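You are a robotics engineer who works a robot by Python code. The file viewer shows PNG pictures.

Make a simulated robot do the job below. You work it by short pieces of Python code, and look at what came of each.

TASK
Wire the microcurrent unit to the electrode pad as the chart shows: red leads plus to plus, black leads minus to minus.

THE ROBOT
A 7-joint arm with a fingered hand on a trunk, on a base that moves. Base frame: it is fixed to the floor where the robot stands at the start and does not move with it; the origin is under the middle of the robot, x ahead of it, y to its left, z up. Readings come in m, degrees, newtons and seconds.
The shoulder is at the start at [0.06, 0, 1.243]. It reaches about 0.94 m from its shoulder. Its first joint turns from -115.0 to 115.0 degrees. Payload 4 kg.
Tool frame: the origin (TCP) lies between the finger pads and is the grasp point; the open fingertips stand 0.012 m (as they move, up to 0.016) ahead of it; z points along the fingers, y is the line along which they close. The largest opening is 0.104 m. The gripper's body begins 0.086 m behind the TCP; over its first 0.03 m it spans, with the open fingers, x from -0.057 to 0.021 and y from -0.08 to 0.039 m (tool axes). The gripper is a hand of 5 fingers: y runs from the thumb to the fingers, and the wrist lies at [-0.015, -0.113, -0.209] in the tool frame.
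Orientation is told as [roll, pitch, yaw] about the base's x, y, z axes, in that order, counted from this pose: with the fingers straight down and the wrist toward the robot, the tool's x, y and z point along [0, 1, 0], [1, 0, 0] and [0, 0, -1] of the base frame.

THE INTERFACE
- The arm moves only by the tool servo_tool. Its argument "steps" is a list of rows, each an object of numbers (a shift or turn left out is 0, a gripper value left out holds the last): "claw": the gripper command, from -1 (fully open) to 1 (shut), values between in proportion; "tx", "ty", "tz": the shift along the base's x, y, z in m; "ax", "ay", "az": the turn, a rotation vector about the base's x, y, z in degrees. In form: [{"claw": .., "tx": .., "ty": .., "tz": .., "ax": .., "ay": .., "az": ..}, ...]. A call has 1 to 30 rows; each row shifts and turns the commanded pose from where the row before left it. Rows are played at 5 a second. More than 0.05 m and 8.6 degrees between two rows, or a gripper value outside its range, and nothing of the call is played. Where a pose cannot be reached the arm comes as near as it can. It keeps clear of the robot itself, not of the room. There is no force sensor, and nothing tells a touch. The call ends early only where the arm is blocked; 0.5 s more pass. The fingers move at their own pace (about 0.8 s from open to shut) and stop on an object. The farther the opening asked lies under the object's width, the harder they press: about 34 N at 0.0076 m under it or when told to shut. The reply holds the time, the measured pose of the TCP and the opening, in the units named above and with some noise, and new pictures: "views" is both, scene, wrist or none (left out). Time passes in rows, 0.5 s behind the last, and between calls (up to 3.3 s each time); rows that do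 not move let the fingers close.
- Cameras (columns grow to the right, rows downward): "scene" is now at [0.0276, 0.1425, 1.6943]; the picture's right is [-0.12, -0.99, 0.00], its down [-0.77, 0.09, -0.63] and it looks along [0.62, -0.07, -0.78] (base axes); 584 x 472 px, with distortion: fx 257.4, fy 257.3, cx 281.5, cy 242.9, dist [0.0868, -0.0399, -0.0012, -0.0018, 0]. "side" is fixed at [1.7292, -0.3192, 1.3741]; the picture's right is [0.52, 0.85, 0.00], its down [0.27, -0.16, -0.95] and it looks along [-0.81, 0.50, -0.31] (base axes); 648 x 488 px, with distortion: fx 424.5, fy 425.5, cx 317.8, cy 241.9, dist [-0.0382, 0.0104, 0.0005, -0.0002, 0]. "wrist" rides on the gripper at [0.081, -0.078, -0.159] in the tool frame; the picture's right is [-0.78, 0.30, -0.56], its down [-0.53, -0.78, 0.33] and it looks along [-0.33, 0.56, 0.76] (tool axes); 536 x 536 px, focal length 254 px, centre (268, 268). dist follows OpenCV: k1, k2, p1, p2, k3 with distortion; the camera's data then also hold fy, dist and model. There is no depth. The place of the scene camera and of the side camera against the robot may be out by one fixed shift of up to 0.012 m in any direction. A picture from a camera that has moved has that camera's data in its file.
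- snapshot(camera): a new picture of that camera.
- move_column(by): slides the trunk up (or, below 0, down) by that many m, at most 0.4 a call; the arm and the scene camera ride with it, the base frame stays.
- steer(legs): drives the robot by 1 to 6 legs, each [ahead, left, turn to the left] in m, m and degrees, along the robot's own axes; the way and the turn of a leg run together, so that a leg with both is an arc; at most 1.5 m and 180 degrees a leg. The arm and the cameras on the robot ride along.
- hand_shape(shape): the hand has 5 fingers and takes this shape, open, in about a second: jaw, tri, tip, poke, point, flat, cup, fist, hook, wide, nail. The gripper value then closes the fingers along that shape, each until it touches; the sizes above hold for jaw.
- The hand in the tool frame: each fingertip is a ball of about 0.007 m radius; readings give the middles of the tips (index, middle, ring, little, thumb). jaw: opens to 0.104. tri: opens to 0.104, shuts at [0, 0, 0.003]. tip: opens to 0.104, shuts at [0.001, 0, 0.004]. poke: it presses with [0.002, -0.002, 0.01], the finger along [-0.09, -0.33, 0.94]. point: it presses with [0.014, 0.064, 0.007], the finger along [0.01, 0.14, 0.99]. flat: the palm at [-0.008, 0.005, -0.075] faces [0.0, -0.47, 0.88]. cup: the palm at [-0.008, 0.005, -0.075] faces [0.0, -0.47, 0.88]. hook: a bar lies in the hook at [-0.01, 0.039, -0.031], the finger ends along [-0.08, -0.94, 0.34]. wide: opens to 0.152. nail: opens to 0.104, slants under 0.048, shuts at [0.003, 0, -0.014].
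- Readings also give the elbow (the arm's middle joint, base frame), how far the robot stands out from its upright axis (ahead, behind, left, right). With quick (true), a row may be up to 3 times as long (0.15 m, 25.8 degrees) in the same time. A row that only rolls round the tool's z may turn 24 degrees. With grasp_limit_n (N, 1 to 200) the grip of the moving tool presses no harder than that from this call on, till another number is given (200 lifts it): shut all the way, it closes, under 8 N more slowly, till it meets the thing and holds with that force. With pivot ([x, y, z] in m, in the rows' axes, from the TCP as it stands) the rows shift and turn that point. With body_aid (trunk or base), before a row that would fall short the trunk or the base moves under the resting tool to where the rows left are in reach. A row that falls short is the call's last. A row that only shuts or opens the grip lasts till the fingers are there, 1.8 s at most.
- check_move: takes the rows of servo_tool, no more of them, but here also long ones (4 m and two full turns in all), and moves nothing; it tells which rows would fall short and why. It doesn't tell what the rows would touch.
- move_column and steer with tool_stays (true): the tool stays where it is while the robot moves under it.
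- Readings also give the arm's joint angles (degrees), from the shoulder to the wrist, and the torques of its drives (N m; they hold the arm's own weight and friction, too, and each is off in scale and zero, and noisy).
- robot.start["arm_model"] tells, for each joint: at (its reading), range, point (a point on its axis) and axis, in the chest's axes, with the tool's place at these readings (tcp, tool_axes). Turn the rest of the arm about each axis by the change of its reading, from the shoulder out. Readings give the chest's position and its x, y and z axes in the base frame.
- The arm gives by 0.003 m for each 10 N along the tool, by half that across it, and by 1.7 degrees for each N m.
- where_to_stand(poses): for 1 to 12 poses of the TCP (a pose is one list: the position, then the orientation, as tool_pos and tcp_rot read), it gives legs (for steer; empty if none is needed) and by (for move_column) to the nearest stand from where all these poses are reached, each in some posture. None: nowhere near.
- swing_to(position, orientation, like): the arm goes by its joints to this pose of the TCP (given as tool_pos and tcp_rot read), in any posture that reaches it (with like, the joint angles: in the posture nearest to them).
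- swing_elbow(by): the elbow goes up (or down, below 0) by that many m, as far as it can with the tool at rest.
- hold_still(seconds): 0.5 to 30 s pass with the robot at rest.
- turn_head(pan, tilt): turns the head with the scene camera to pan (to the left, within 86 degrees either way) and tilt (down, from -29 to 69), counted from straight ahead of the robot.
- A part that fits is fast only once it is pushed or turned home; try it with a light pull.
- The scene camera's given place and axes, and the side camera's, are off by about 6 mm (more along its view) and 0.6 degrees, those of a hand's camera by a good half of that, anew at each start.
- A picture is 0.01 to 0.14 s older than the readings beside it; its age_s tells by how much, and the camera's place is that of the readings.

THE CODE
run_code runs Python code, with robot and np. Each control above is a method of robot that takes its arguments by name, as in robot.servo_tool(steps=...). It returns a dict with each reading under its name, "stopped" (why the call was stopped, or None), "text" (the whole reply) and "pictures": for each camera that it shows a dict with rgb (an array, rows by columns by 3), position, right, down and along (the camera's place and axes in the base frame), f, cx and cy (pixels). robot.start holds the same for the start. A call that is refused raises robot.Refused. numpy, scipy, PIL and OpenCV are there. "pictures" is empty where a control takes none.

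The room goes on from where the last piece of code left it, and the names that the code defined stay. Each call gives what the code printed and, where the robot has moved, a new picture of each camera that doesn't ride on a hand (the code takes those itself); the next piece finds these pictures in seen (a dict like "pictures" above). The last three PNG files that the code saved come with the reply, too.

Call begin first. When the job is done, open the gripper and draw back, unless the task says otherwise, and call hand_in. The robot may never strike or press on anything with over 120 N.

Request:
begin()

```text
The code runs in /workdir/runs/start0.
time: 0.0
tool_pos: [0.4138, -0.2172, 1.2139]
tcp_rot: [0.0, 0.1, 0.0]
opening: 0.1035
shape: jaw
fingertips: [[0.007, 0.0589, 0.0032], [-0.0107, 0.0584, 0.0034], [-0.0281, 0.0596, 0.001], [-0.0427, 0.0575, -0.0185], [0.0, -0.059, 0.0018]]
joint angles: [49.1, 4.5, 5.3, 114.4, 39.8, 39.9, -70.3]
joint torques: [-0.02, -6.05, 0.52, -6.86, 0.53, -0.25, 0.03]
elbow: [0.0754, -0.024, 1.5894]
trunk travel left (down, up): [-0.823, 0.167]
robot x, y, heading: [0.0021, 0.0025, -0.2]
stands out: [0.49, 0.276, 0.276, 0.288]
chest position: [0.0009, -0.0006, 1.2437]
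chest axes: [[1.0, 0.0, -0.0007], [0.0, 1.0, -0.0001], [0.0007, 0.0001, 1.0]]
head pan, tilt: [-6.8, 51.2]
at 0 s; pictures: scene, side
```

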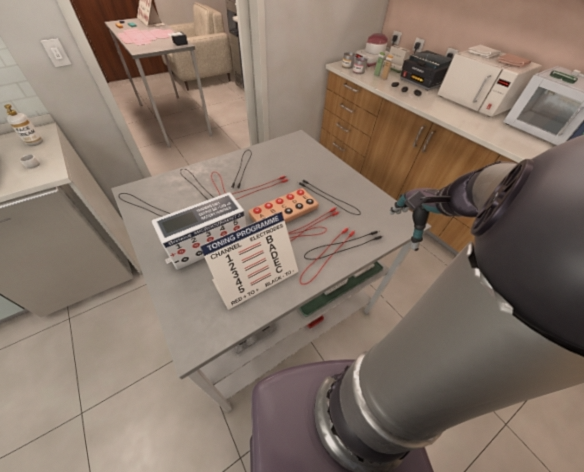

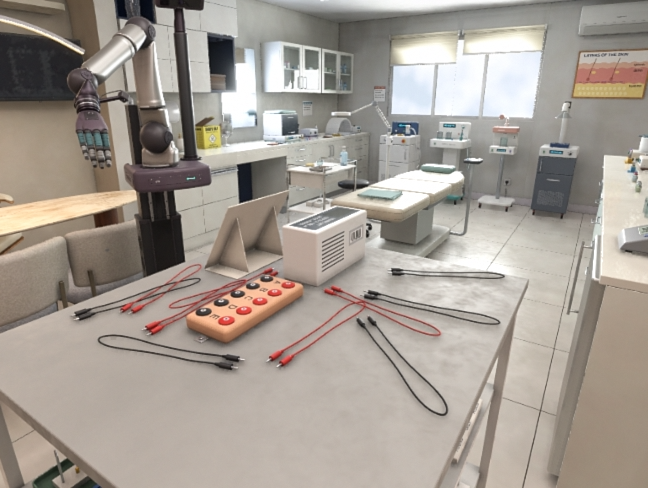

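```python
from PIL import Image
import cv2, json
print(robot.start.keys())
for k,v in robot.start.items():
    if k not in ('pictures','text'): print(k, v)
P=robot.start['pictures']
for k,v in P.items():
    print(k,{a:b for a,b in v.items() if a!='rgb'})
def crop(rgb,box,s,name):
    x0,y0,x1,y1=box
    im=cv2.resize(rgb[y0:y1,x0:x1],None,fx=s,fy=s,interpolation=cv2.INTER_CUBIC)
    Image.fromarray(im).save(name)
crop(P['scene']['rgb'],(100,120,440,340),4,'a.png')
crop(P['side']['rgb'],(50,170,540,430),3,'b.png')
```

```text
dict_keys(['stopped', 'text', 'time', 'tool_pos', 'tcp_rot', 'opening', 'shape', 'fingertips', 'joint angles', 'joint torques', 'elbow', 'trunk travel left (down, up)', 'robot x, y, heading', 'stands out', 'chest position', 'chest axes', 'head pan, tilt', 'pictures', 'arm_model'])
stopped None
time 0.0
tool_pos [0.4138, -0.2172, 1.2139]
tcp_rot [0.0, 0.1, 0.0]
opening 0.1035
shape jaw
fingertips [[0.007, 0.0589, 0.0032], [-0.0107, 0.0584, 0.0034], [-0.0281, 0.0596, 0.001], [-0.0427, 0.0575, -0.0185], [0.0, -0.059, 0.0018]]
joint angles [49.1, 4.5, 5.3, 114.4, 39.8, 39.9, -70.3]
joint torques [-0.02, -6.05, 0.52, -6.86, 0.53, -0.25, 0.03]
elbow [0.0754, -0.024, 1.5894]
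trunk travel left (down, up) [-0.823, 0.167]
robot x, y, heading [0.0021, 0.0025, -0.2]
stands out [0.49, 0.276, 0.276, 0.288]
chest position [0.0009, -0.0006, 1.2437]
chest axes [[1.0, 0.0, -0.0007], [0.0, 1.0, -0.0001], [0.0007, 0.0001, 1.0]]
head pan, tilt [-6.8, 51.2]
arm_model {'at': [49.11, 4.5, 5.32, 114.36, 39.82, 39.9, -70.28], 'range': [[-112.0, 112.0], [-18.0, 155.0], [-147.0, 147.0], [2.0, 152.0], [-164.0, 164.0], [-115.0, 115.0], [-172.0, 172.0]], 'point': [[0.0592, -0.0001, -0.0998], [0.0592, -0.0001, 0.0002], [0.0645, -0.0063, 0.1048], [0.0769, -0.0209, 0.3491], [0.148, -0.0885, 0.2951], [0.2991, -0.2322, 0.1804], [0.3413, -0.2322, 0.1245]], 'axis': [[0.0007, 0.0001, -1.0], [0.756, 0.6546, 0.0005], [0.0507, -0.0594, 0.9969], [0.6922, 0.7217, 0.0078], [0.6349, -0.6038, -0.4821], [0.7514, 0.3374, 0.567], [0.6023, 0.0001, -0.7983]], 'slides': [False, False, False, False, False, False, False], 'tcp': [0.4127, -0.2172, -0.0288], 'tool_axes': [[0.0, 1.0, 0.0001], [1.0, 0.0, 0.0006], [0.0006, 0.0001, -1.0]]}
scene {'position': array([0.0276, 0.1425, 1.6943]), 'right': array([-1.188e-01, -9.929e-01,  1.000e-04]), 'down': array([-0.7738,  0.0925, -0.6266]), 'along': array([ 0.6222, -0.0746, -0.7793]), 'f': 257.4, 'cx': 281.5, 'cy': 242.9, 'fy': 257.3, 'dist': array([ 0.0868, -0.0399, -0.0012, -0.0018,  0.    ]), 'model': 'radial', 'age_s': 0.035}
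wrist {'position': array([ 0.3361, -0.135 ,  1.3726]), 'right': array([ 0.2971, -0.7756,  0.5569]), 'down': array([-0.7761, -0.536 , -0.3323]), 'along': array([ 0.5563, -0.3335, -0.7612]), 'f': 254.2, 'cx': 268.0, 'cy': 268.0, 'age_s': 0.05}
side {'position': array([ 1.7292, -0.3192,  1.3741]), 'right': array([0.5223, 0.8527, 0.    ]), 'down': array([ 0.2668, -0.1634, -0.9498]), 'along': array([-0.8099,  0.4961, -0.3129]), 'f': 424.5, 'cx': 317.8, 'cy': 241.9, 'fy': 425.5, 'dist': array([-0.0382,  0.0104,  0.0005, -0.0002,  0.    ]), 'model': 'radial', 'age_s': 0.041}
at 0 s; pictures: a.png, b.png
```

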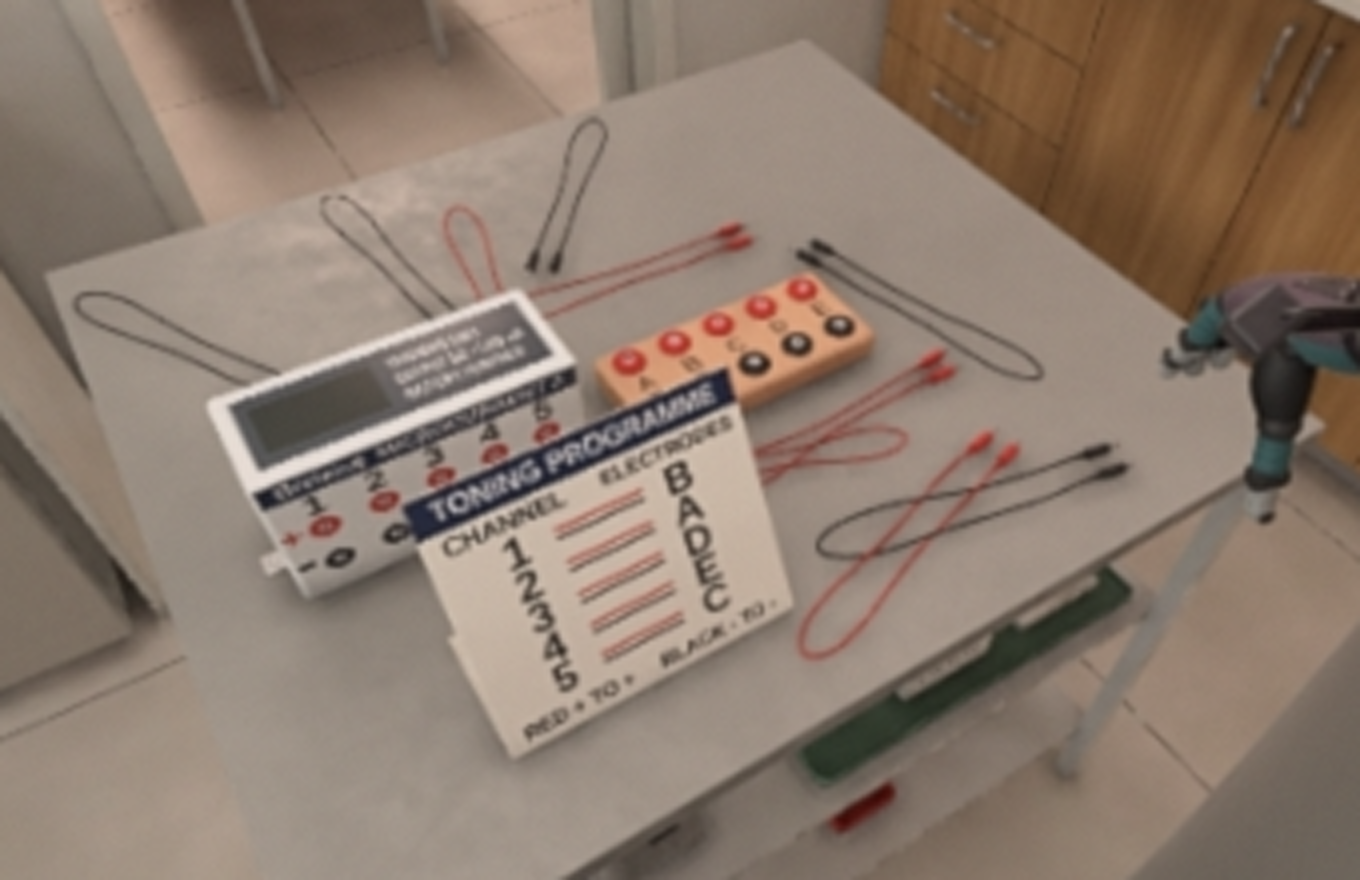

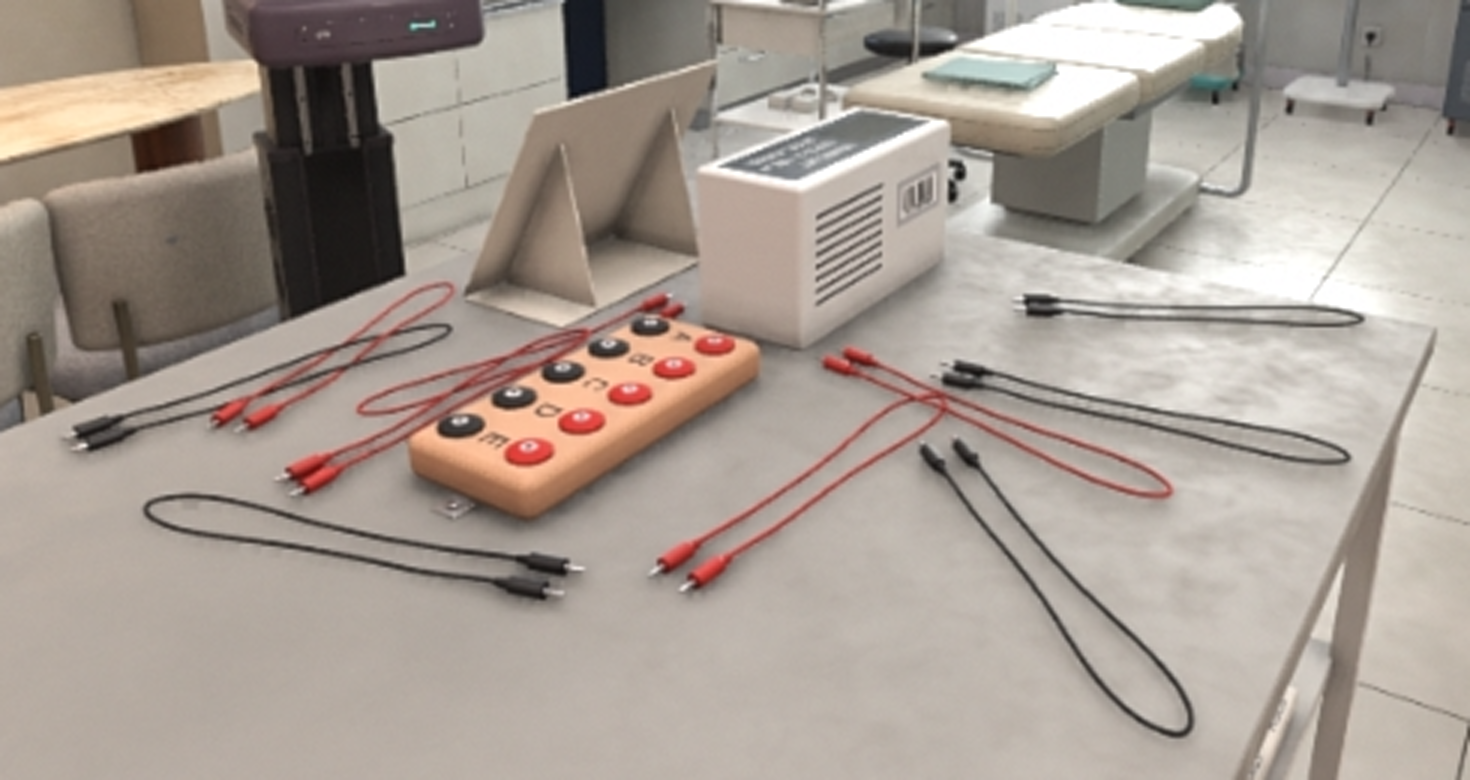

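```python
import time
from scipy.spatial.transform import Rotation as Rot
np.set_printoptions(precision=4,suppress=True,linewidth=160)
def Kof(c): return np.array([[c['f'],0,c['cx']],[0,c.get('fy',c['f']),c['cy']],[0,0,1.]])
def Rof(c): return np.array([c['right'],c['down'],c['along']],float)
def ray(c,uv):
    d=c.get('dist',np.zeros(5))
    p=cv2.undistortPoints(np.array([[uv]],float),Kof(c),np.array(d,float))[0,0]
    v=Rof(c).T@np.array([p[0],p[1],1]); return np.array(c['position'],float),v/np.linalg.norm(v)
def proj(c,X):
    X=np.atleast_2d(np.array(X,float)); Y=(X-c['position'])@Rof(c).T
    return cv2.projectPoints(Y,np.zeros(3),np.zeros(3),Kof(c),np.array(c.get('dist',np.zeros(5)),float))[0][:,0]
def onz(c,uv,z):
    o,v=ray(c,uv); return o+v*(z-o[2])/v[2]
def tri(obs):
    A=np.zeros((3,3));b=np.zeros(3);rs=[ray(c,uv) for c,uv in obs]
    for o,v in rs:
        M=np.eye(3)-np.outer(v,v);A+=M;b+=M@o
    X=np.linalg.solve(A,b)
    return X,[float(np.linalg.norm(np.cross(X-o,v))) for o,v in rs]
S=P['scene'];D=P['side']
fa=lambda x,y:(100+(x+.5)/4-.5,120+(y+.5)/4-.5)
fb=lambda x,y:(50+(x+.5)/3-.5,170+(y+.5)/3-.5)
for n,a,b in [('padA+',(628,361),(714,343)),('padE+',(801,288),(529,449)),('padE-',(839,325),(460,424)),('padC-',(754,362),(562,370)),
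 ('tablecorner',(47,273),(1436,328)),('unit top back right',(521,288),(800,190)),('unit top back left',(209,402),(948,122)),('unit top front right',(577,368),(699,172)),('chart top r',(729,369),(535,110)),('chart top l',(404,506),(715,60)),('chart bot r',(794,605),(465,295)),
 ('blkplug',(1100,451),(97,425)),('redplug',(730,231),(706,572))]:
    print(n,*tri([(S,fa(*a)),(D,fb(*b))]))
Image.fromarray(P['wrist']['rgb']).resize((1072,1072)).save('a.png')
```

```text
padA+ [0.8273 0.1476 0.9278] [0.0055525824988414095, 0.0055525824988414945]
padE+ [ 0.925  -0.0546  0.9266] [0.005589241528883858, 0.005589241528883944]
padE- [ 0.8604 -0.086   0.926 ] [0.005275919094935512, 0.0052759190949353725]
padC- [0.8118 0.0147 0.9275] [0.0054810646712983285, 0.005481064671298343]
tablecorner [1.0827 0.8053 0.8891] [0.005397933378628276, 0.005397933378628072]
unit top back right [0.8124 0.242  1.0471] [0.004227705865807633, 0.0042277058658075906]
unit top back left [0.6887 0.5002 1.0492] [0.003820723369445588, 0.0038207233694456453]
unit top front right [0.7052 0.195  1.0427] [0.0021227139230328733, 0.0021227139230328273]
chart top r [0.6285 0.0671 1.102 ] [0.0021347248450764474, 0.0021347248450763554]
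chart top l [0.5121 0.3157 1.1041] [0.0035149278489727057, 0.0035149278489727616]
chart bot r [0.5267 0.0175 0.8953] [0.003812644090826945, 0.0038126440908268612]
blkplug [ 0.6709 -0.3225  0.9017] [0.007328922151194306, 0.007328922151194342]
redplug [1.0816 0.0076 0.8918] [0.0055253890976863255, 0.005525389097686337]
at 0 s; pictures: a.png
```

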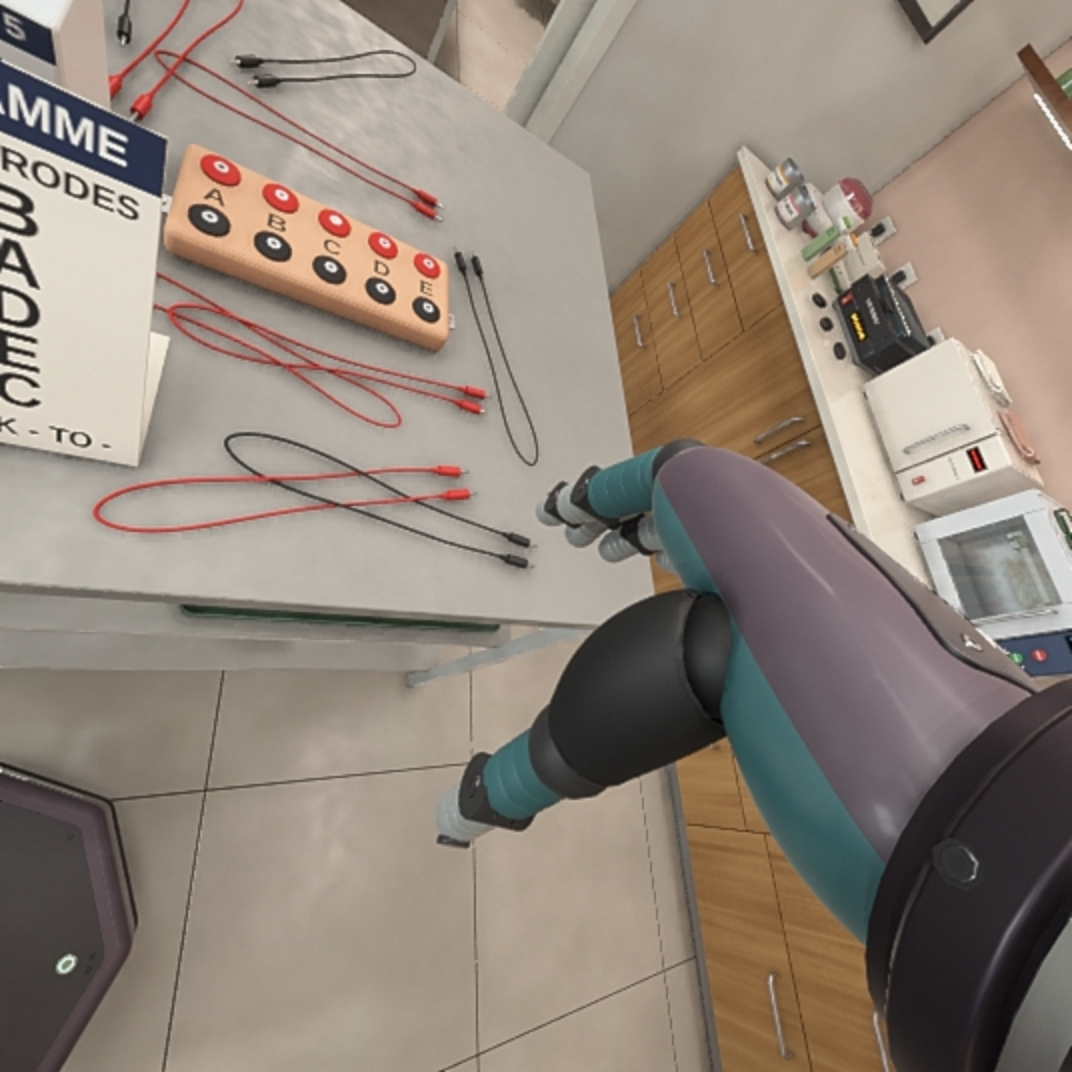

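```python
def rd(r): 
    return {k:r[k] for k in ('time','tool_pos','tcp_rot','opening','stopped')}
ims=[]
for sh in ['tri','tip','nail']:
    r=robot.hand_shape(shape=sh)
    print(sh,r['opening'],r['fingertips'])
    row=[]
    for c in [0.0,0.4,0.6,0.8,1.0]:
        r=robot.servo_tool(steps=[{'claw':c}],views='wrist')
        print('  ',c,r['opening'],r['fingertips'])
        if c in (0.0,0.6,1.0): row.append(r['pictures']['wrist']['rgb'][150:450,150:450])
    ims.append(np.hstack(row))
print(r['text'])
Image.fromarray(np.vstack(ims)).resize((1350,1350)).save('a.png')
```

```text
tri 0.1024 [[0.0093, 0.0578, 0.003], [-0.0087, 0.0589, 0.0046], [-0.0248, -0.0082, -0.0499], [-0.0362, -0.0091, -0.0553], [0.0, -0.059, 0.0018]]
   0.0 0.0512 [[0.0086, 0.0331, 0.0042], [-0.0085, 0.0338, 0.0033], [-0.0248, -0.0072, -0.0557], [-0.0373, -0.0083, -0.0617], [0.0005, -0.0347, 0.0032]]
   0.4 0.0285 [[0.0084, 0.0231, 0.0034], [-0.009, 0.0227, 0.0037], [-0.0248, -0.0072, -0.0557], [-0.0359, -0.0078, -0.062], [0.0003, -0.0229, 0.0031]]
   0.6 0.0189 [[0.0082, 0.0177, 0.0035], [-0.0086, 0.0182, 0.0039], [-0.0248, -0.0072, -0.0557], [-0.0359, -0.0078, -0.062], [0.0002, -0.0179, 0.0019]]
   0.8 0.0112 [[0.0094, 0.0134, 0.0047], [-0.0093, 0.0117, 0.0041], [-0.0248, -0.0072, -0.0557], [-0.0359, -0.0078, -0.062], [-0.0007, -0.0129, 0.0019]]
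   1.0 0.0 [[0.0092, 0.0032, 0.0035], [-0.0088, 0.0009, 0.0016], [-0.025, -0.0077, -0.0582], [-0.0356, -0.0074, -0.0649], [0.0007, 0.0018, 0.0009]]
tip 0.0942 [[0.0015, 0.0554, 0.0031], [-0.0092, -0.0046, -0.045], [-0.0251, -0.0079, -0.0571], [-0.0357, -0.0069, -0.0646], [-0.0003, -0.0562, 0.0029]]
   0.0 0.0528 [[0.0004, 0.0333, 0.0035], [-0.0099, -0.004, -0.0469], [-0.0251, -0.0075, -0.0548], [-0.0355, -0.008, -0.0609], [0.0, -0.0336, 0.0021]]
   0.4 0.0317 [[0.0007, 0.0221, 0.0041], [-0.0099, -0.004, -0.0469], [-0.0248, -0.0069, -0.0568], [-0.0367, -0.0078, -0.0612], [-0.0001, -0.0242, 0.003]]
   0.6 0.0166 [[-0.0004, 0.0169, 0.0041], [-0.0099, -0.004, -0.0469], [-0.0248, -0.0069, -0.0568], [-0.0363, -0.0074, -0.0618], [0.0, -0.0175, 0.0035]]
   0.8 0.0087 [[0.0009, 0.0076, 0.0037], [-0.0078, -0.0037, -0.0481], [-0.0248, -0.0069, -0.0568], [-0.0363, -0.0072, -0.0621], [0.0013, -0.0095, 0.0016]]
   1.0 0.0002 [[0.0019, 0.0003, 0.0027], [-0.0077, -0.0033, -0.0521], [-0.0248, -0.0076, -0.0596], [-0.036, -0.0077, -0.0658], [-0.0063, 0.0005, -0.0006]]
nail 0.0959 [[-0.0002, 0.0526, 0.0039], [-0.0085, -0.0043, -0.0469], [-0.0239, -0.0081, -0.0583], [-0.0362, -0.0078, -0.0652], [-0.0003, -0.055, 0.0031]]
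   0.0 0.0522 [[0.0004, 0.0328, -0.0108], [-0.0091, -0.004, -0.0485], [-0.0243, -0.0075, -0.0552], [-0.0371, -0.007, -0.0619], [0.0, -0.033, -0.0121]]
   0.4 0.0306 [[0.0013, 0.0222, -0.0143], [-0.0093, -0.0039, -0.0468], [-0.0245, -0.0068, -0.0552], [-0.0366, -0.0082, -0.0615], [0.0024, -0.0234, -0.015]]
   0.6 0.0219 [[0.0031, 0.0184, -0.014], [-0.0093, -0.0039, -0.0468], [-0.0245, -0.0068, -0.0552], [-0.0371, -0.0084, -0.0614], [0.0015, -0.0185, -0.0149]]
   0.8 0.0104 [[0.0044, 0.0117, -0.0126], [-0.0093, -0.0039, -0.0468], [-0.0245, -0.0068, -0.0552], [-0.0361, -0.0084, -0.0615], [0.004, -0.013, -0.015]]
   1.0 0.0 [[0.0042, 0.0031, -0.0145], [-0.0073, -0.0042, -0.0497], [-0.0253, -0.0066, -0.058], [-0.0353, -0.0081, -0.0645], [0.0027, -0.007, -0.015]]
time: 22.4
tool_pos: [0.4134, -0.2168, 1.2142]
tcp_rot: [0.0, 0.2, 0.0]
opening: 0.0
shape: nail
fingertips: [[0.0042, 0.0031, -0.0145], [-0.0073, -0.0042, -0.0497], [-0.0253, -0.0066, -0.058], [-0.0353, -0.0081, -0.0645], [0.0027, -0.007, -0.015]]
joint angles: [49.1, 4.4, 5.3, 114.4, 39.7, 39.9, -70.2]
joint torques: [0.14, -6.02, 0.64, -6.96, 0.51, -0.24, 0.02]
elbow: [0.0778, -0.019, 1.5921]
joints allow a turn about the tool's z of: [20.0, -170.0]
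trunk travel left (down, up): [-0.823, 0.167]
robot x, y, heading: [0.0021, 0.0025, -0.2]
stands out: [0.463, 0.276, 0.276, 0.288]
chest position: [0.0009, -0.0006, 1.2437]
chest axes: [[1.0, 0.0, -0.0006], [0.0, 1.0, -0.0001], [0.0006, 0.0001, 1.0]]
head pan, tilt: [-6.8, 51.2]
at 22 s; pictures: scene, side, a.png
```

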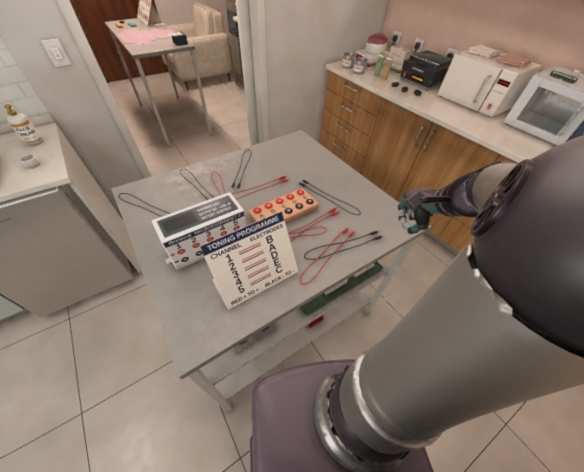

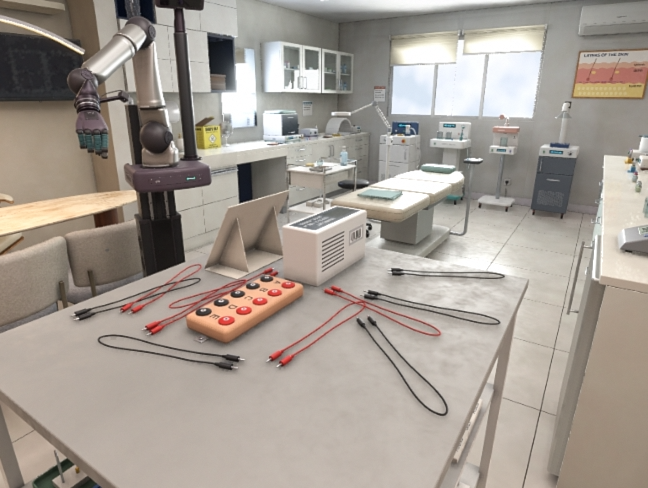

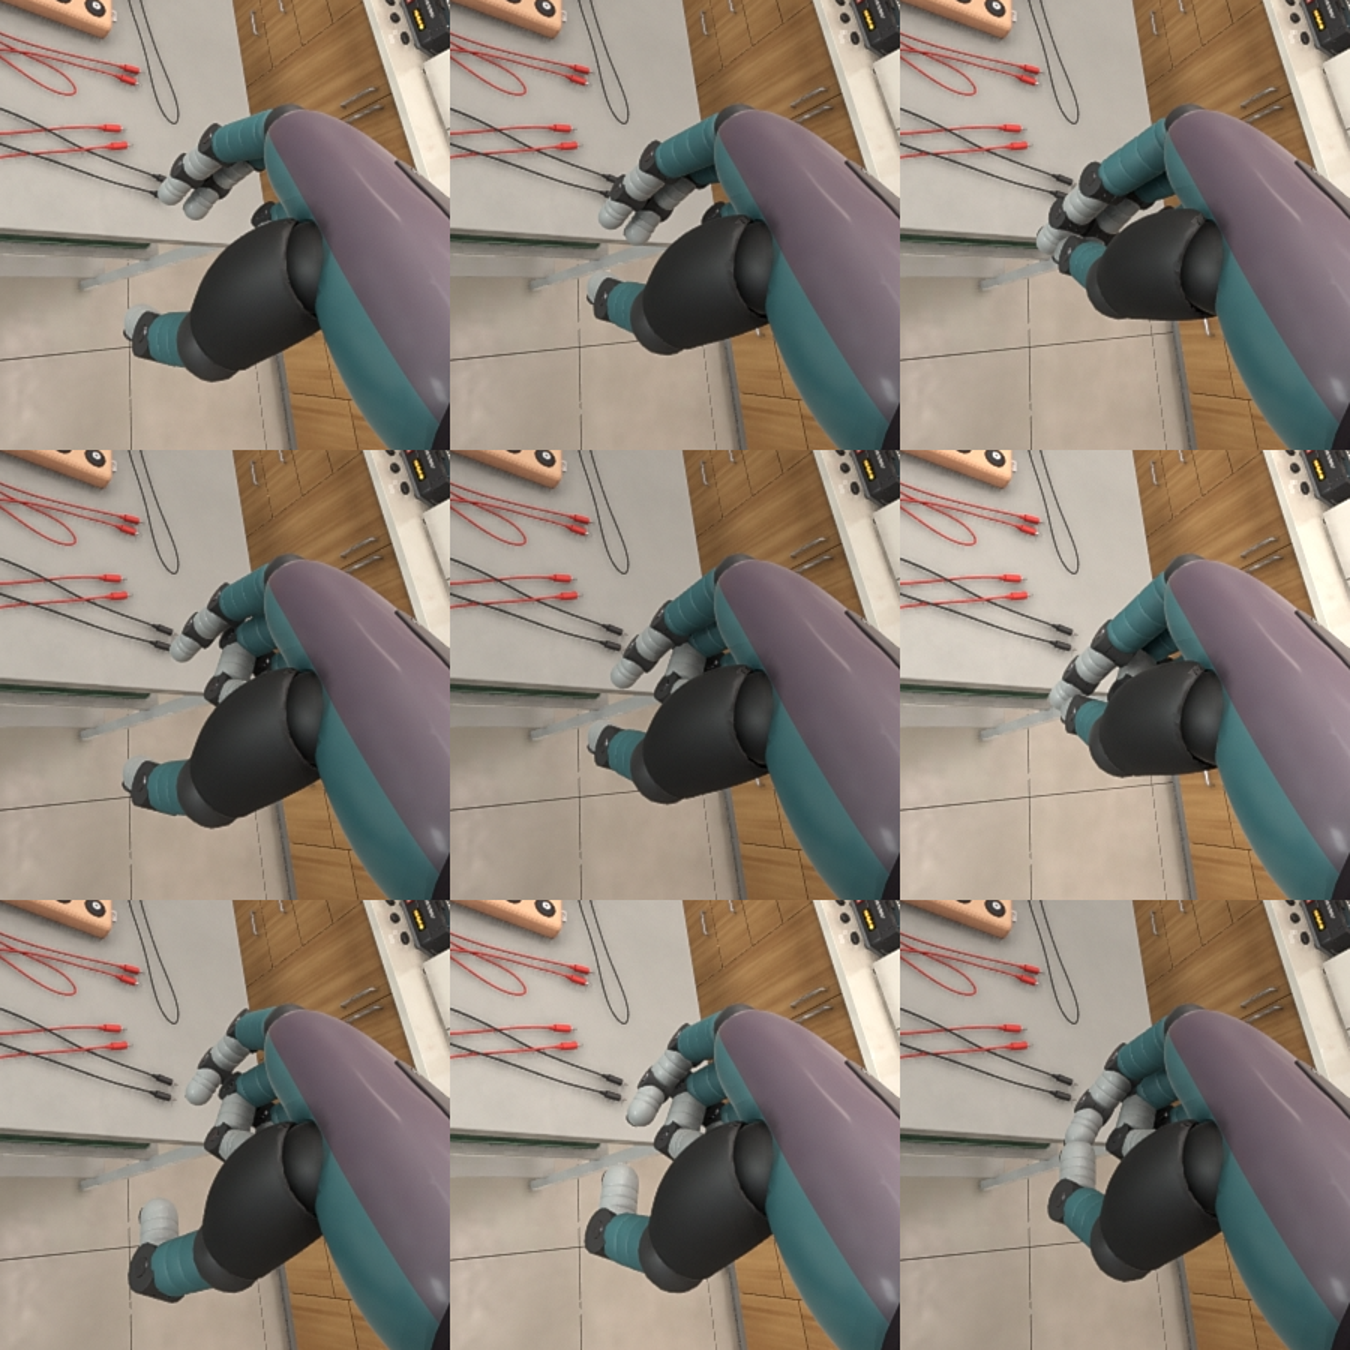

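```python
R0=np.array([[0,1,0],[1,0,0],[0,0,-1.]]).T
def R_of(rpy): return Rot.from_euler('xyz',rpy,degrees=True).as_matrix()@R0
def rpy_of(R): return Rot.from_matrix(R@R0.T).as_euler('xyz',degrees=True)
for uv in [(181,377),(431,226),(302,130),(112,188)]: print(onz(S,uv,0.89))
TH=np.radians(25.8)
Wv=np.array([np.cos(TH),np.sin(TH),0]);Lv=np.array([-np.sin(TH),np.cos(TH),0]);Zv=np.array([0,0,1.])
RT=np.array([Wv,Lv,Zv]).T   # table axes: w ahead, l left, z up
def T2B(p): return np.array(p,float)@RT.T
def B2T(p): return np.array(p,float)@RT
for uv in [(181,377),(431,226),(302,130),(112,188)]: print(B2T(onz(S,uv,0.89)))
def ortho(c,z,wr=(0.3,1.4),lr=(-0.75,0.45),res=0.001,grid=0.1):
    ws=np.arange(wr[1],wr[0],-res); ls=np.arange(lr[1],lr[0],-res)
    Lg,Wg=np.meshgrid(ls,ws)
    X=T2B(np.stack([Wg,Lg,np.full_like(Wg,z)],-1).reshape(-1,3))
    Y=(X-c['position'])@Rof(c).T
    xn=Y[:,0]/Y[:,2];yn=Y[:,1]/Y[:,2]
    k1,k2,p1,p2,k3=c.get('dist',np.zeros(5));r2=xn*xn+yn*yn;f=1+k1*r2+k2*r2*r2
    u=c['f']*(xn*f+2*p1*xn*yn+p2*(r2+2*xn*xn))+c['cx'];v=c.get('fy',c['f'])*(yn*f+p1*(r2+2*yn*yn)+2*p2*xn*yn)+c['cy']
    bad=(Y[:,2]<=0.01)|(r2>2.6);u[bad]=-9
    im=cv2.remap(c['rgb'],u.reshape(Wg.shape).astype(np.float32),v.reshape(Wg.shape).astype(np.float32),cv2.INTER_CUBIC)
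    if grid:
        for w in np.arange(np.ceil(wr[0]/grid)*grid,wr[1],grid):
            y=int(round((wr[1]-w)/res));cv2.putText(im,'%.2f'%w,(2,y-2),0,0.45,(0,0,255),1)
            for l in np.arange(np.ceil(lr[0]/grid)*grid,lr[1],grid):
                x=int(round((lr[1]-l)/res));cv2.drawMarker(im,(x,y),(0,90,255),cv2.MARKER_CROSS,7,1)
        for l in np.arange(np.ceil(lr[0]/grid)*grid,lr[1],grid):
            x=int(round((lr[1]-l)/res));cv2.putText(im,'%.2f'%l,(x-16,12),0,0.45,(0,0,255),1)
    return im
def save(im,n): Image.fromarray(im).save(n)
save(ortho(S,0.895),'a.png');save(ortho(D,0.895),'b.png')
```

```text
[0.229 0.398 0.89 ]
[ 0.6848 -0.5595  0.89  ]
[ 1.5243 -0.1621  0.89  ]
[1.0876 0.808  0.89  ]
[0.3794 0.2587 0.89  ]
[ 0.3731 -0.8018  0.89  ]
[ 1.3018 -0.8094  0.89  ]
[1.3309 0.2541 0.89  ]
at 22 s; pictures: a.png, b.png
```

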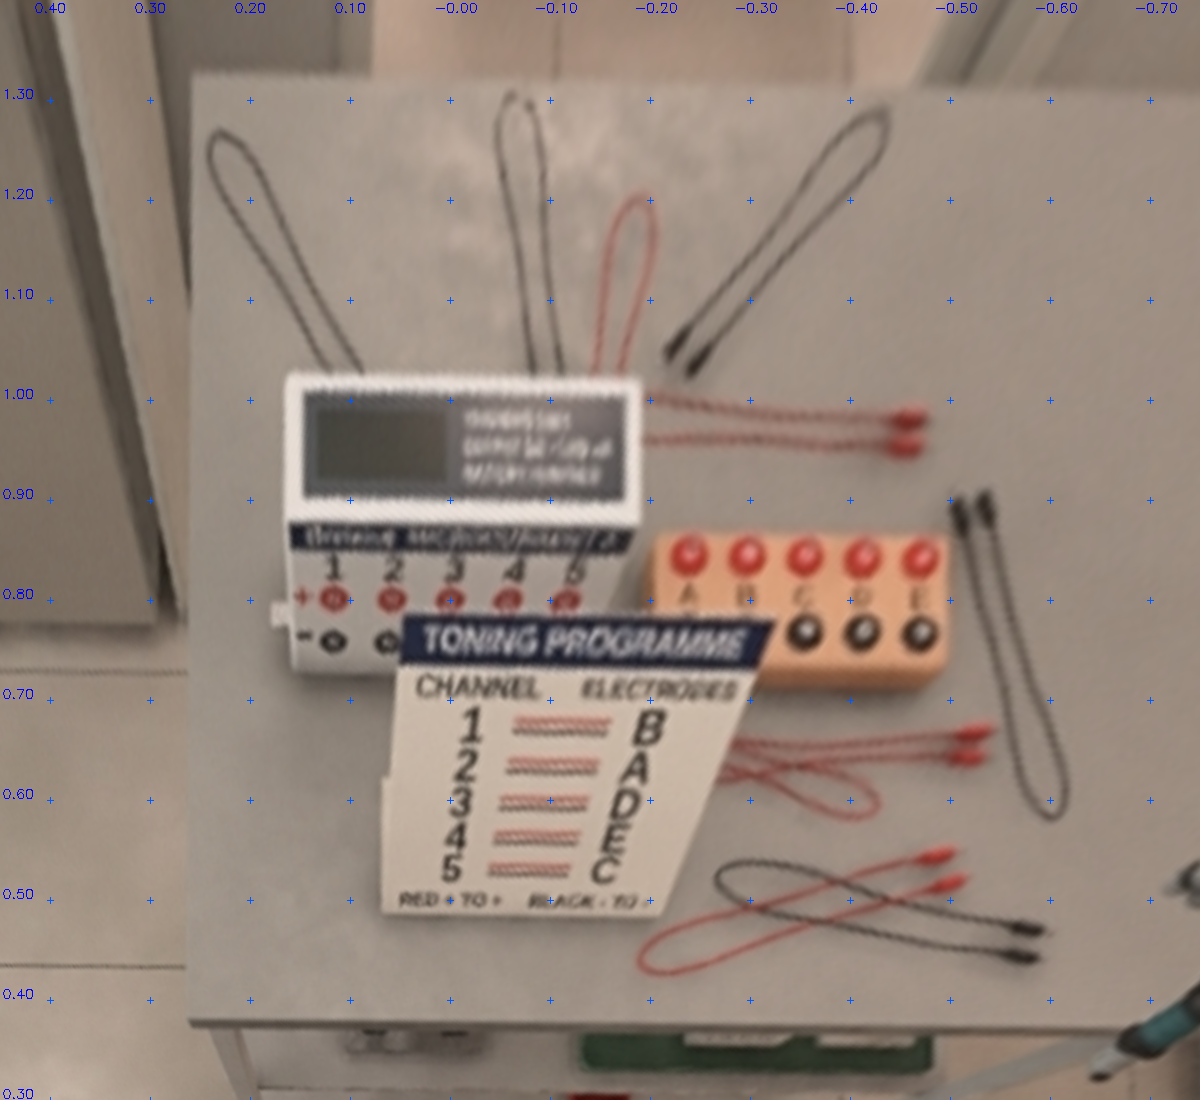

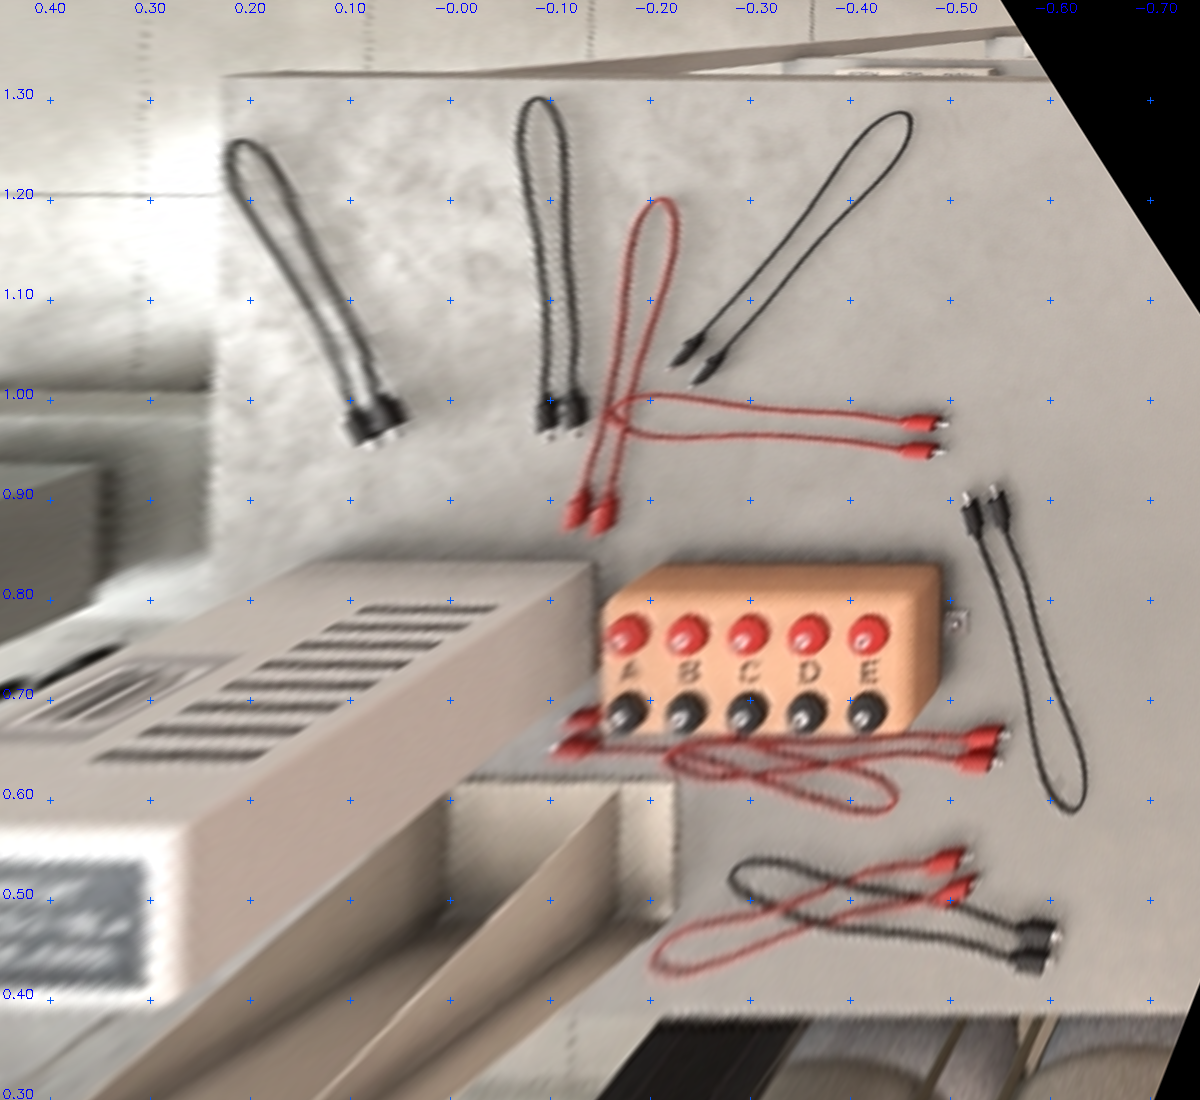

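```python
ims=[]
for pan,tilt in [(70,45),(26,60),(-40,45),(-80,45)]:
    r=robot.turn_head(pan=pan,tilt=tilt); ims.append(r['pictures']['scene'])
save(np.vstack([np.hstack([ims[0]['rgb'],ims[1]['rgb']]),np.hstack([ims[2]['rgb'],ims[3]['rgb']])]),'a.png')
save(ortho(ims[0],0.0,wr=(-0.5,2),lr=(-1.8,1.8),res=0.004,grid=0.5),'b.png')
look=ims
r=robot.turn_head(pan=10,tilt=51)
print(r['text'])
```

```text
time: 34.1
tool_pos: [0.4134, -0.2168, 1.2142]
tcp_rot: [0.0, 0.2, 0.0]
opening: 0.0
shape: nail
fingertips: [[0.0059, 0.0028, -0.0146], [-0.0083, -0.0033, -0.0568], [-0.0252, -0.0056, -0.0651], [-0.0376, -0.0051, -0.0696], [0.0029, -0.0058, -0.0153]]
joint angles: [49.1, 4.4, 5.3, 114.4, 39.7, 39.9, -70.2]
joint torques: [0.16, -6.13, 0.57, -6.87, 0.48, -0.21, 0.03]
elbow: [0.0778, -0.019, 1.5921]
trunk travel left (down, up): [-0.823, 0.167]
robot x, y, heading: [0.0021, 0.0025, -0.2]
stands out: [0.462, 0.276, 0.276, 0.288]
chest position: [0.0009, -0.0006, 1.2437]
chest axes: [[1.0, 0.0, -0.0006], [0.0, 1.0, -0.0001], [0.0006, 0.0001, 1.0]]
head pan, tilt: [9.9, 51.1]
at 34 s; pictures: scene, side, a.png, b.png
```

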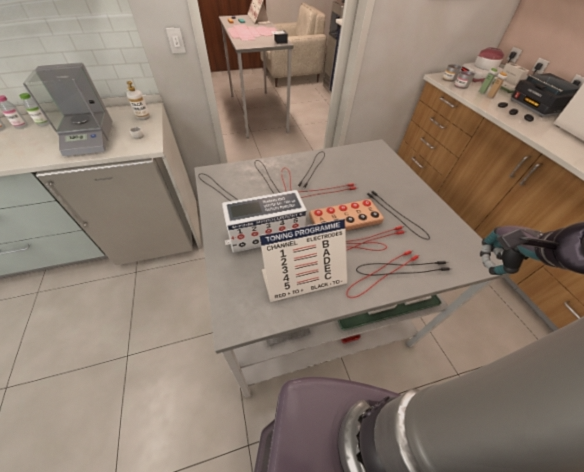

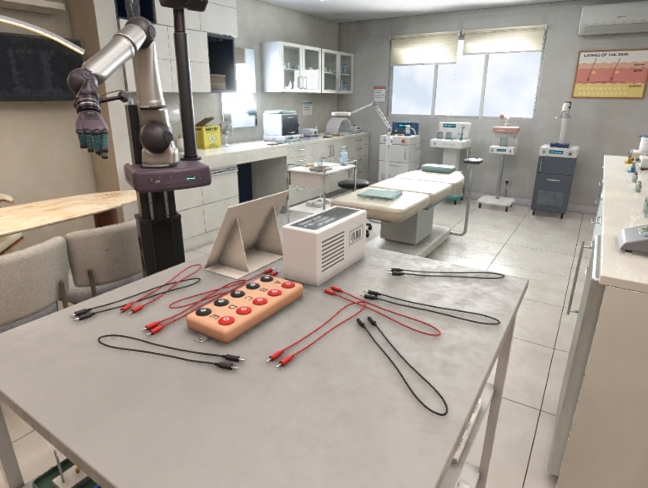

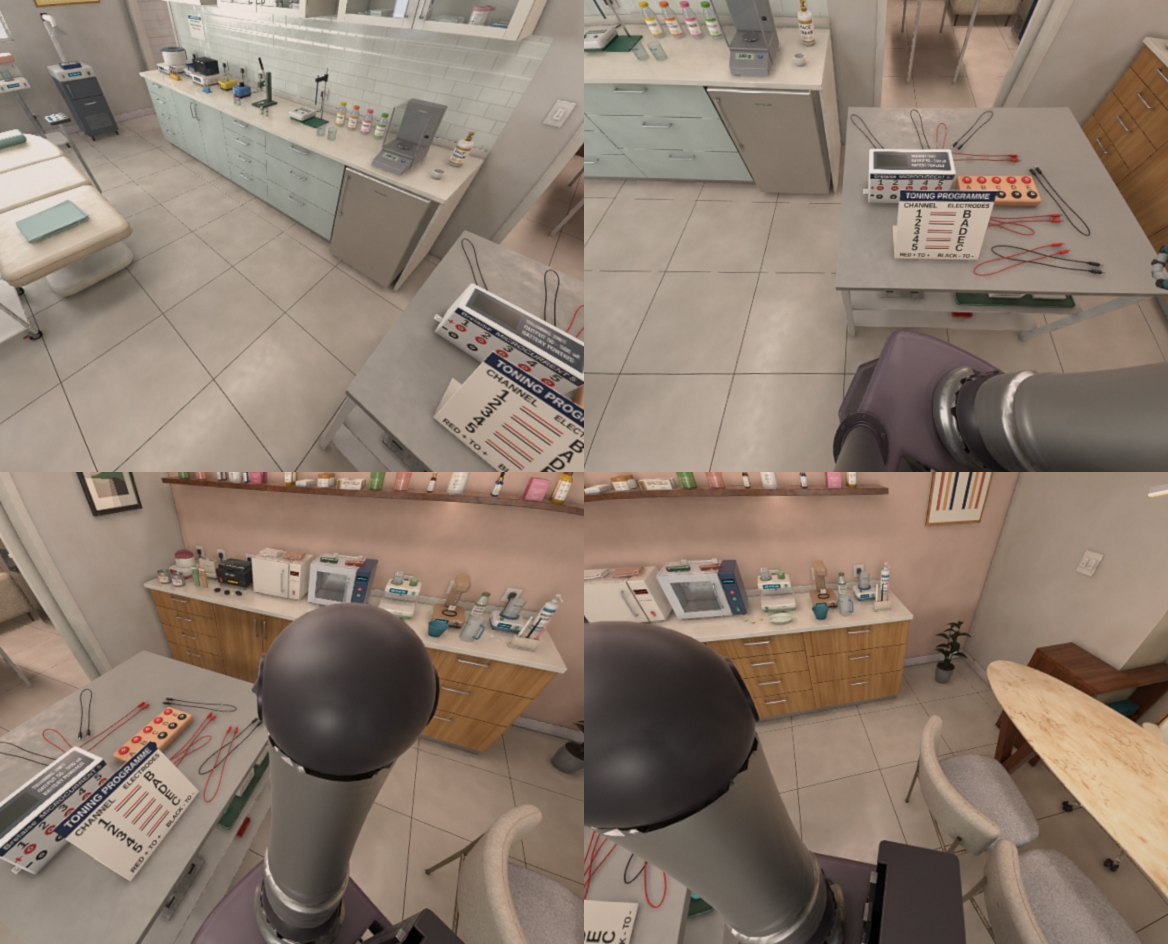

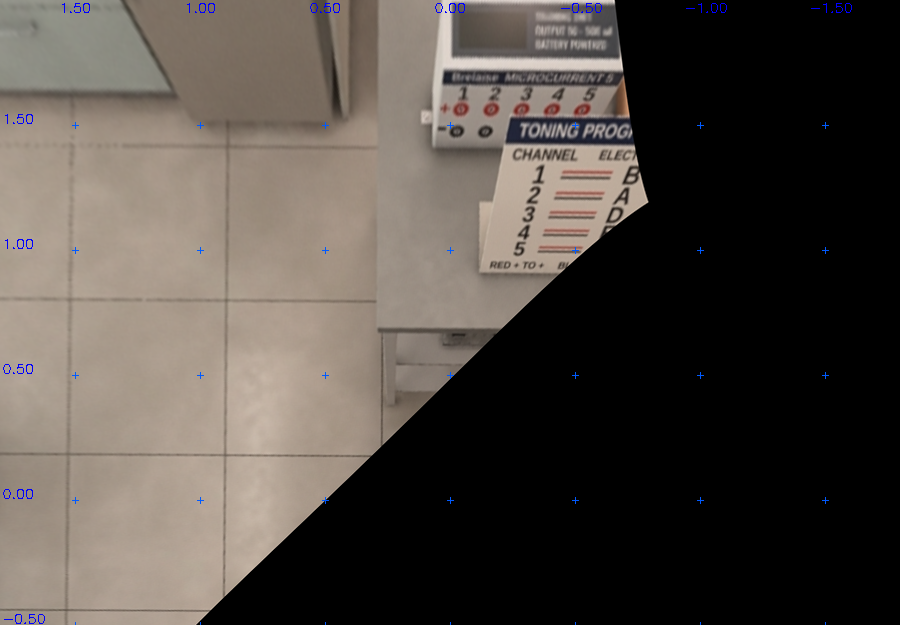

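```python
AM=robot.start['arm_model']
Q0=np.array(AM['at']);QR=np.array(AM['range']);PT=np.array(AM['point']);AX=np.array(AM['axis']);AX/=np.linalg.norm(AX,axis=1)[:,None]
TCP0=np.array(AM['tcp']);RT0=np.array(AM['tool_axes']).T
U,_,Vt=np.linalg.svd(RT0);RT0=U@Vt
def rodr(a,t):
    K=np.array([[0,-a[2],a[1]],[a[2],0,-a[0]],[-a[1],a[0],0]]);return np.eye(3)+np.sin(t)*K+(1-np.cos(t))*K@K
def fk(q):
    R=np.eye(3);t=np.zeros(3);pts=[];axs=[]
    for i in range(7):
        pts.append(R@PT[i]+t);axs.append(R@AX[i])
        Ri=rodr(AX[i],np.radians(q[i]-Q0[i]));t=t+R@(PT[i]-Ri@PT[i]);R=R@Ri
    return R@TCP0+t,R@RT0,np.array(pts),np.array(axs)
def ik(p,R,q,it=60,wq=0.0):
    q=np.array(q,float)
    for k in range(it):
        pp,RR,pts,axs=fk(q)
        e=np.r_[p-pp,0.25*Rot.from_matrix(R@RR.T).as_rotvec()]
        if np.linalg.norm(e)<1e-4: break
        J=np.vstack([np.cross(axs,pp-pts).T,0.25*axs.T])
        dq=J.T@np.linalg.solve(J@J.T+1e-4*np.eye(6),e)
        m=np.abs(dq).max()
        if m>0.4:dq*=0.4/m
        q=np.clip(q+np.degrees(dq),QR[:,0],QR[:,1])
    return q,np.linalg.norm(e)
print(fk(r['joint angles'])[0]+r['chest position'])
print(np.linalg.norm(PT[3]-PT[1]),np.linalg.norm(PT[5]-PT[3]),RT0.T@(PT[5]-TCP0),RT0.T@(PT[6]-TCP0),RT0.T@AX[6])
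print(fk([0,0,0,0,0,0,0])[2],fk([0,0,0,0,0,0,0])[3],fk([0]*7)[0],fk([0]*7)[1])
W=P['wrist'];Rt=R_of(robot.start['tcp_rot'])
print(Rt.T@(W['position']-robot.start['tool_pos']),Rof(W)@Rt)
```

```text
[ 0.4131 -0.2178  1.2152]
0.34996734133344504 0.34997174171638484 [-0.015  -0.1135 -0.2093] [-0.015  -0.0713 -0.1533] [0.     0.6018 0.7986]
[[ 0.0592 -0.0001 -0.0998]
 [ 0.0592 -0.0001  0.0002]
 [ 0.0591 -0.0001  0.1051]
 [ 0.0589 -0.0001  0.3502]
 [ 0.0589 -0.0001  0.4622]
 [ 0.0587 -0.0001  0.7001]
 [ 0.0586 -0.0001  0.7702]] [[ 0.0007  0.0001 -1.    ]
 [ 0.      1.      0.    ]
 [-0.0007 -0.0001  1.    ]
 [-0.      1.      0.0001]
 [-0.0006 -0.0001  1.    ]
 [-0.      1.      0.0001]
 [-0.0006 -0.0001  1.    ]] [0.0939 0.0148 0.9356] [[-0.0001 -0.799   0.6014]
 [ 1.     -0.0002 -0.0001]
 [ 0.0002  0.6014  0.799 ]]
[ 0.0822 -0.078  -0.1586] [[-0.7756  0.2961 -0.5574]
 [-0.536  -0.7755  0.3337]
 [-0.3335  0.5576  0.7602]]
at 34 s; pictures: none, as the robot has not moved
```

```python
last=r
def upd(r):
    global last
    last=r
    if r.get('stopped'): print('STOPPED:',r['stopped'])
    return r
def pose(r=None):
    r=r or last; return np.array(r['tool_pos']),R_of(r['tcp_rot'])
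def rows_between(p0,Ra,p1,Rb,v=0.04,w=8.0,nmin=1):
    rv=Rot.from_matrix(Rb@Ra.T).as_rotvec(degrees=True);d=p1-p0
    n=int(max(nmin,np.ceil(np.linalg.norm(d)/v),np.ceil(np.linalg.norm(rv)/w)))
    return [dict(tx=d[0]/n,ty=d[1]/n,tz=d[2]/n,ax=rv[0]/n,ay=rv[1]/n,az=rv[2]/n) for i in range(n)]
def play(rows,views=None,**kw):
    rows=[{k:float(v) for k,v in r.items()} for r in rows]
    for i in range(0,len(rows),30):
        k=dict(kw)
        if views and i+30>=len(rows):k['views']=views
        r=upd(robot.servo_tool(steps=rows[i:i+30],**k))
        if r['stopped']:break
    return r
r=upd(robot.steer(legs=[[0,0,25.8],[0.055,-0.08,0]]))
print(r['text'])
r=upd(robot.turn_head(pan=-10,tilt=52))
```

```text
time: 39.3
tool_pos: [0.5528, -0.0621, 1.2133]
tcp_rot: [0.1, 0.1, 26.1]
opening: 0.0
shape: nail
fingertips: [[0.0059, 0.0028, -0.0146], [-0.0083, -0.0033, -0.0568], [-0.0252, -0.0056, -0.0651], [-0.0376, -0.0051, -0.0696], [0.0029, -0.0058, -0.0153]]
joint angles: [49.1, 4.4, 5.3, 114.3, 39.7, 40.1, -70.2]
joint torques: [0.17, -6.0, 0.5, -7.03, 0.49, -0.19, 0.05]
elbow: [0.1627, -0.033, 1.5921]
trunk travel left (down, up): [-0.823, 0.167]
robot x, y, heading: [0.0858, -0.0473, 26.1]
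stands out: [0.462, 0.276, 0.276, 0.289]
chest position: [0.0866, -0.0478, 1.2446]
chest axes: [[0.8983, 0.4393, -0.0008], [-0.4393, 0.8983, 0.0002], [0.0008, 0.0002, 1.0]]
head pan, tilt: [9.9, 51.1]
at 41 s; pictures: scene, side
```

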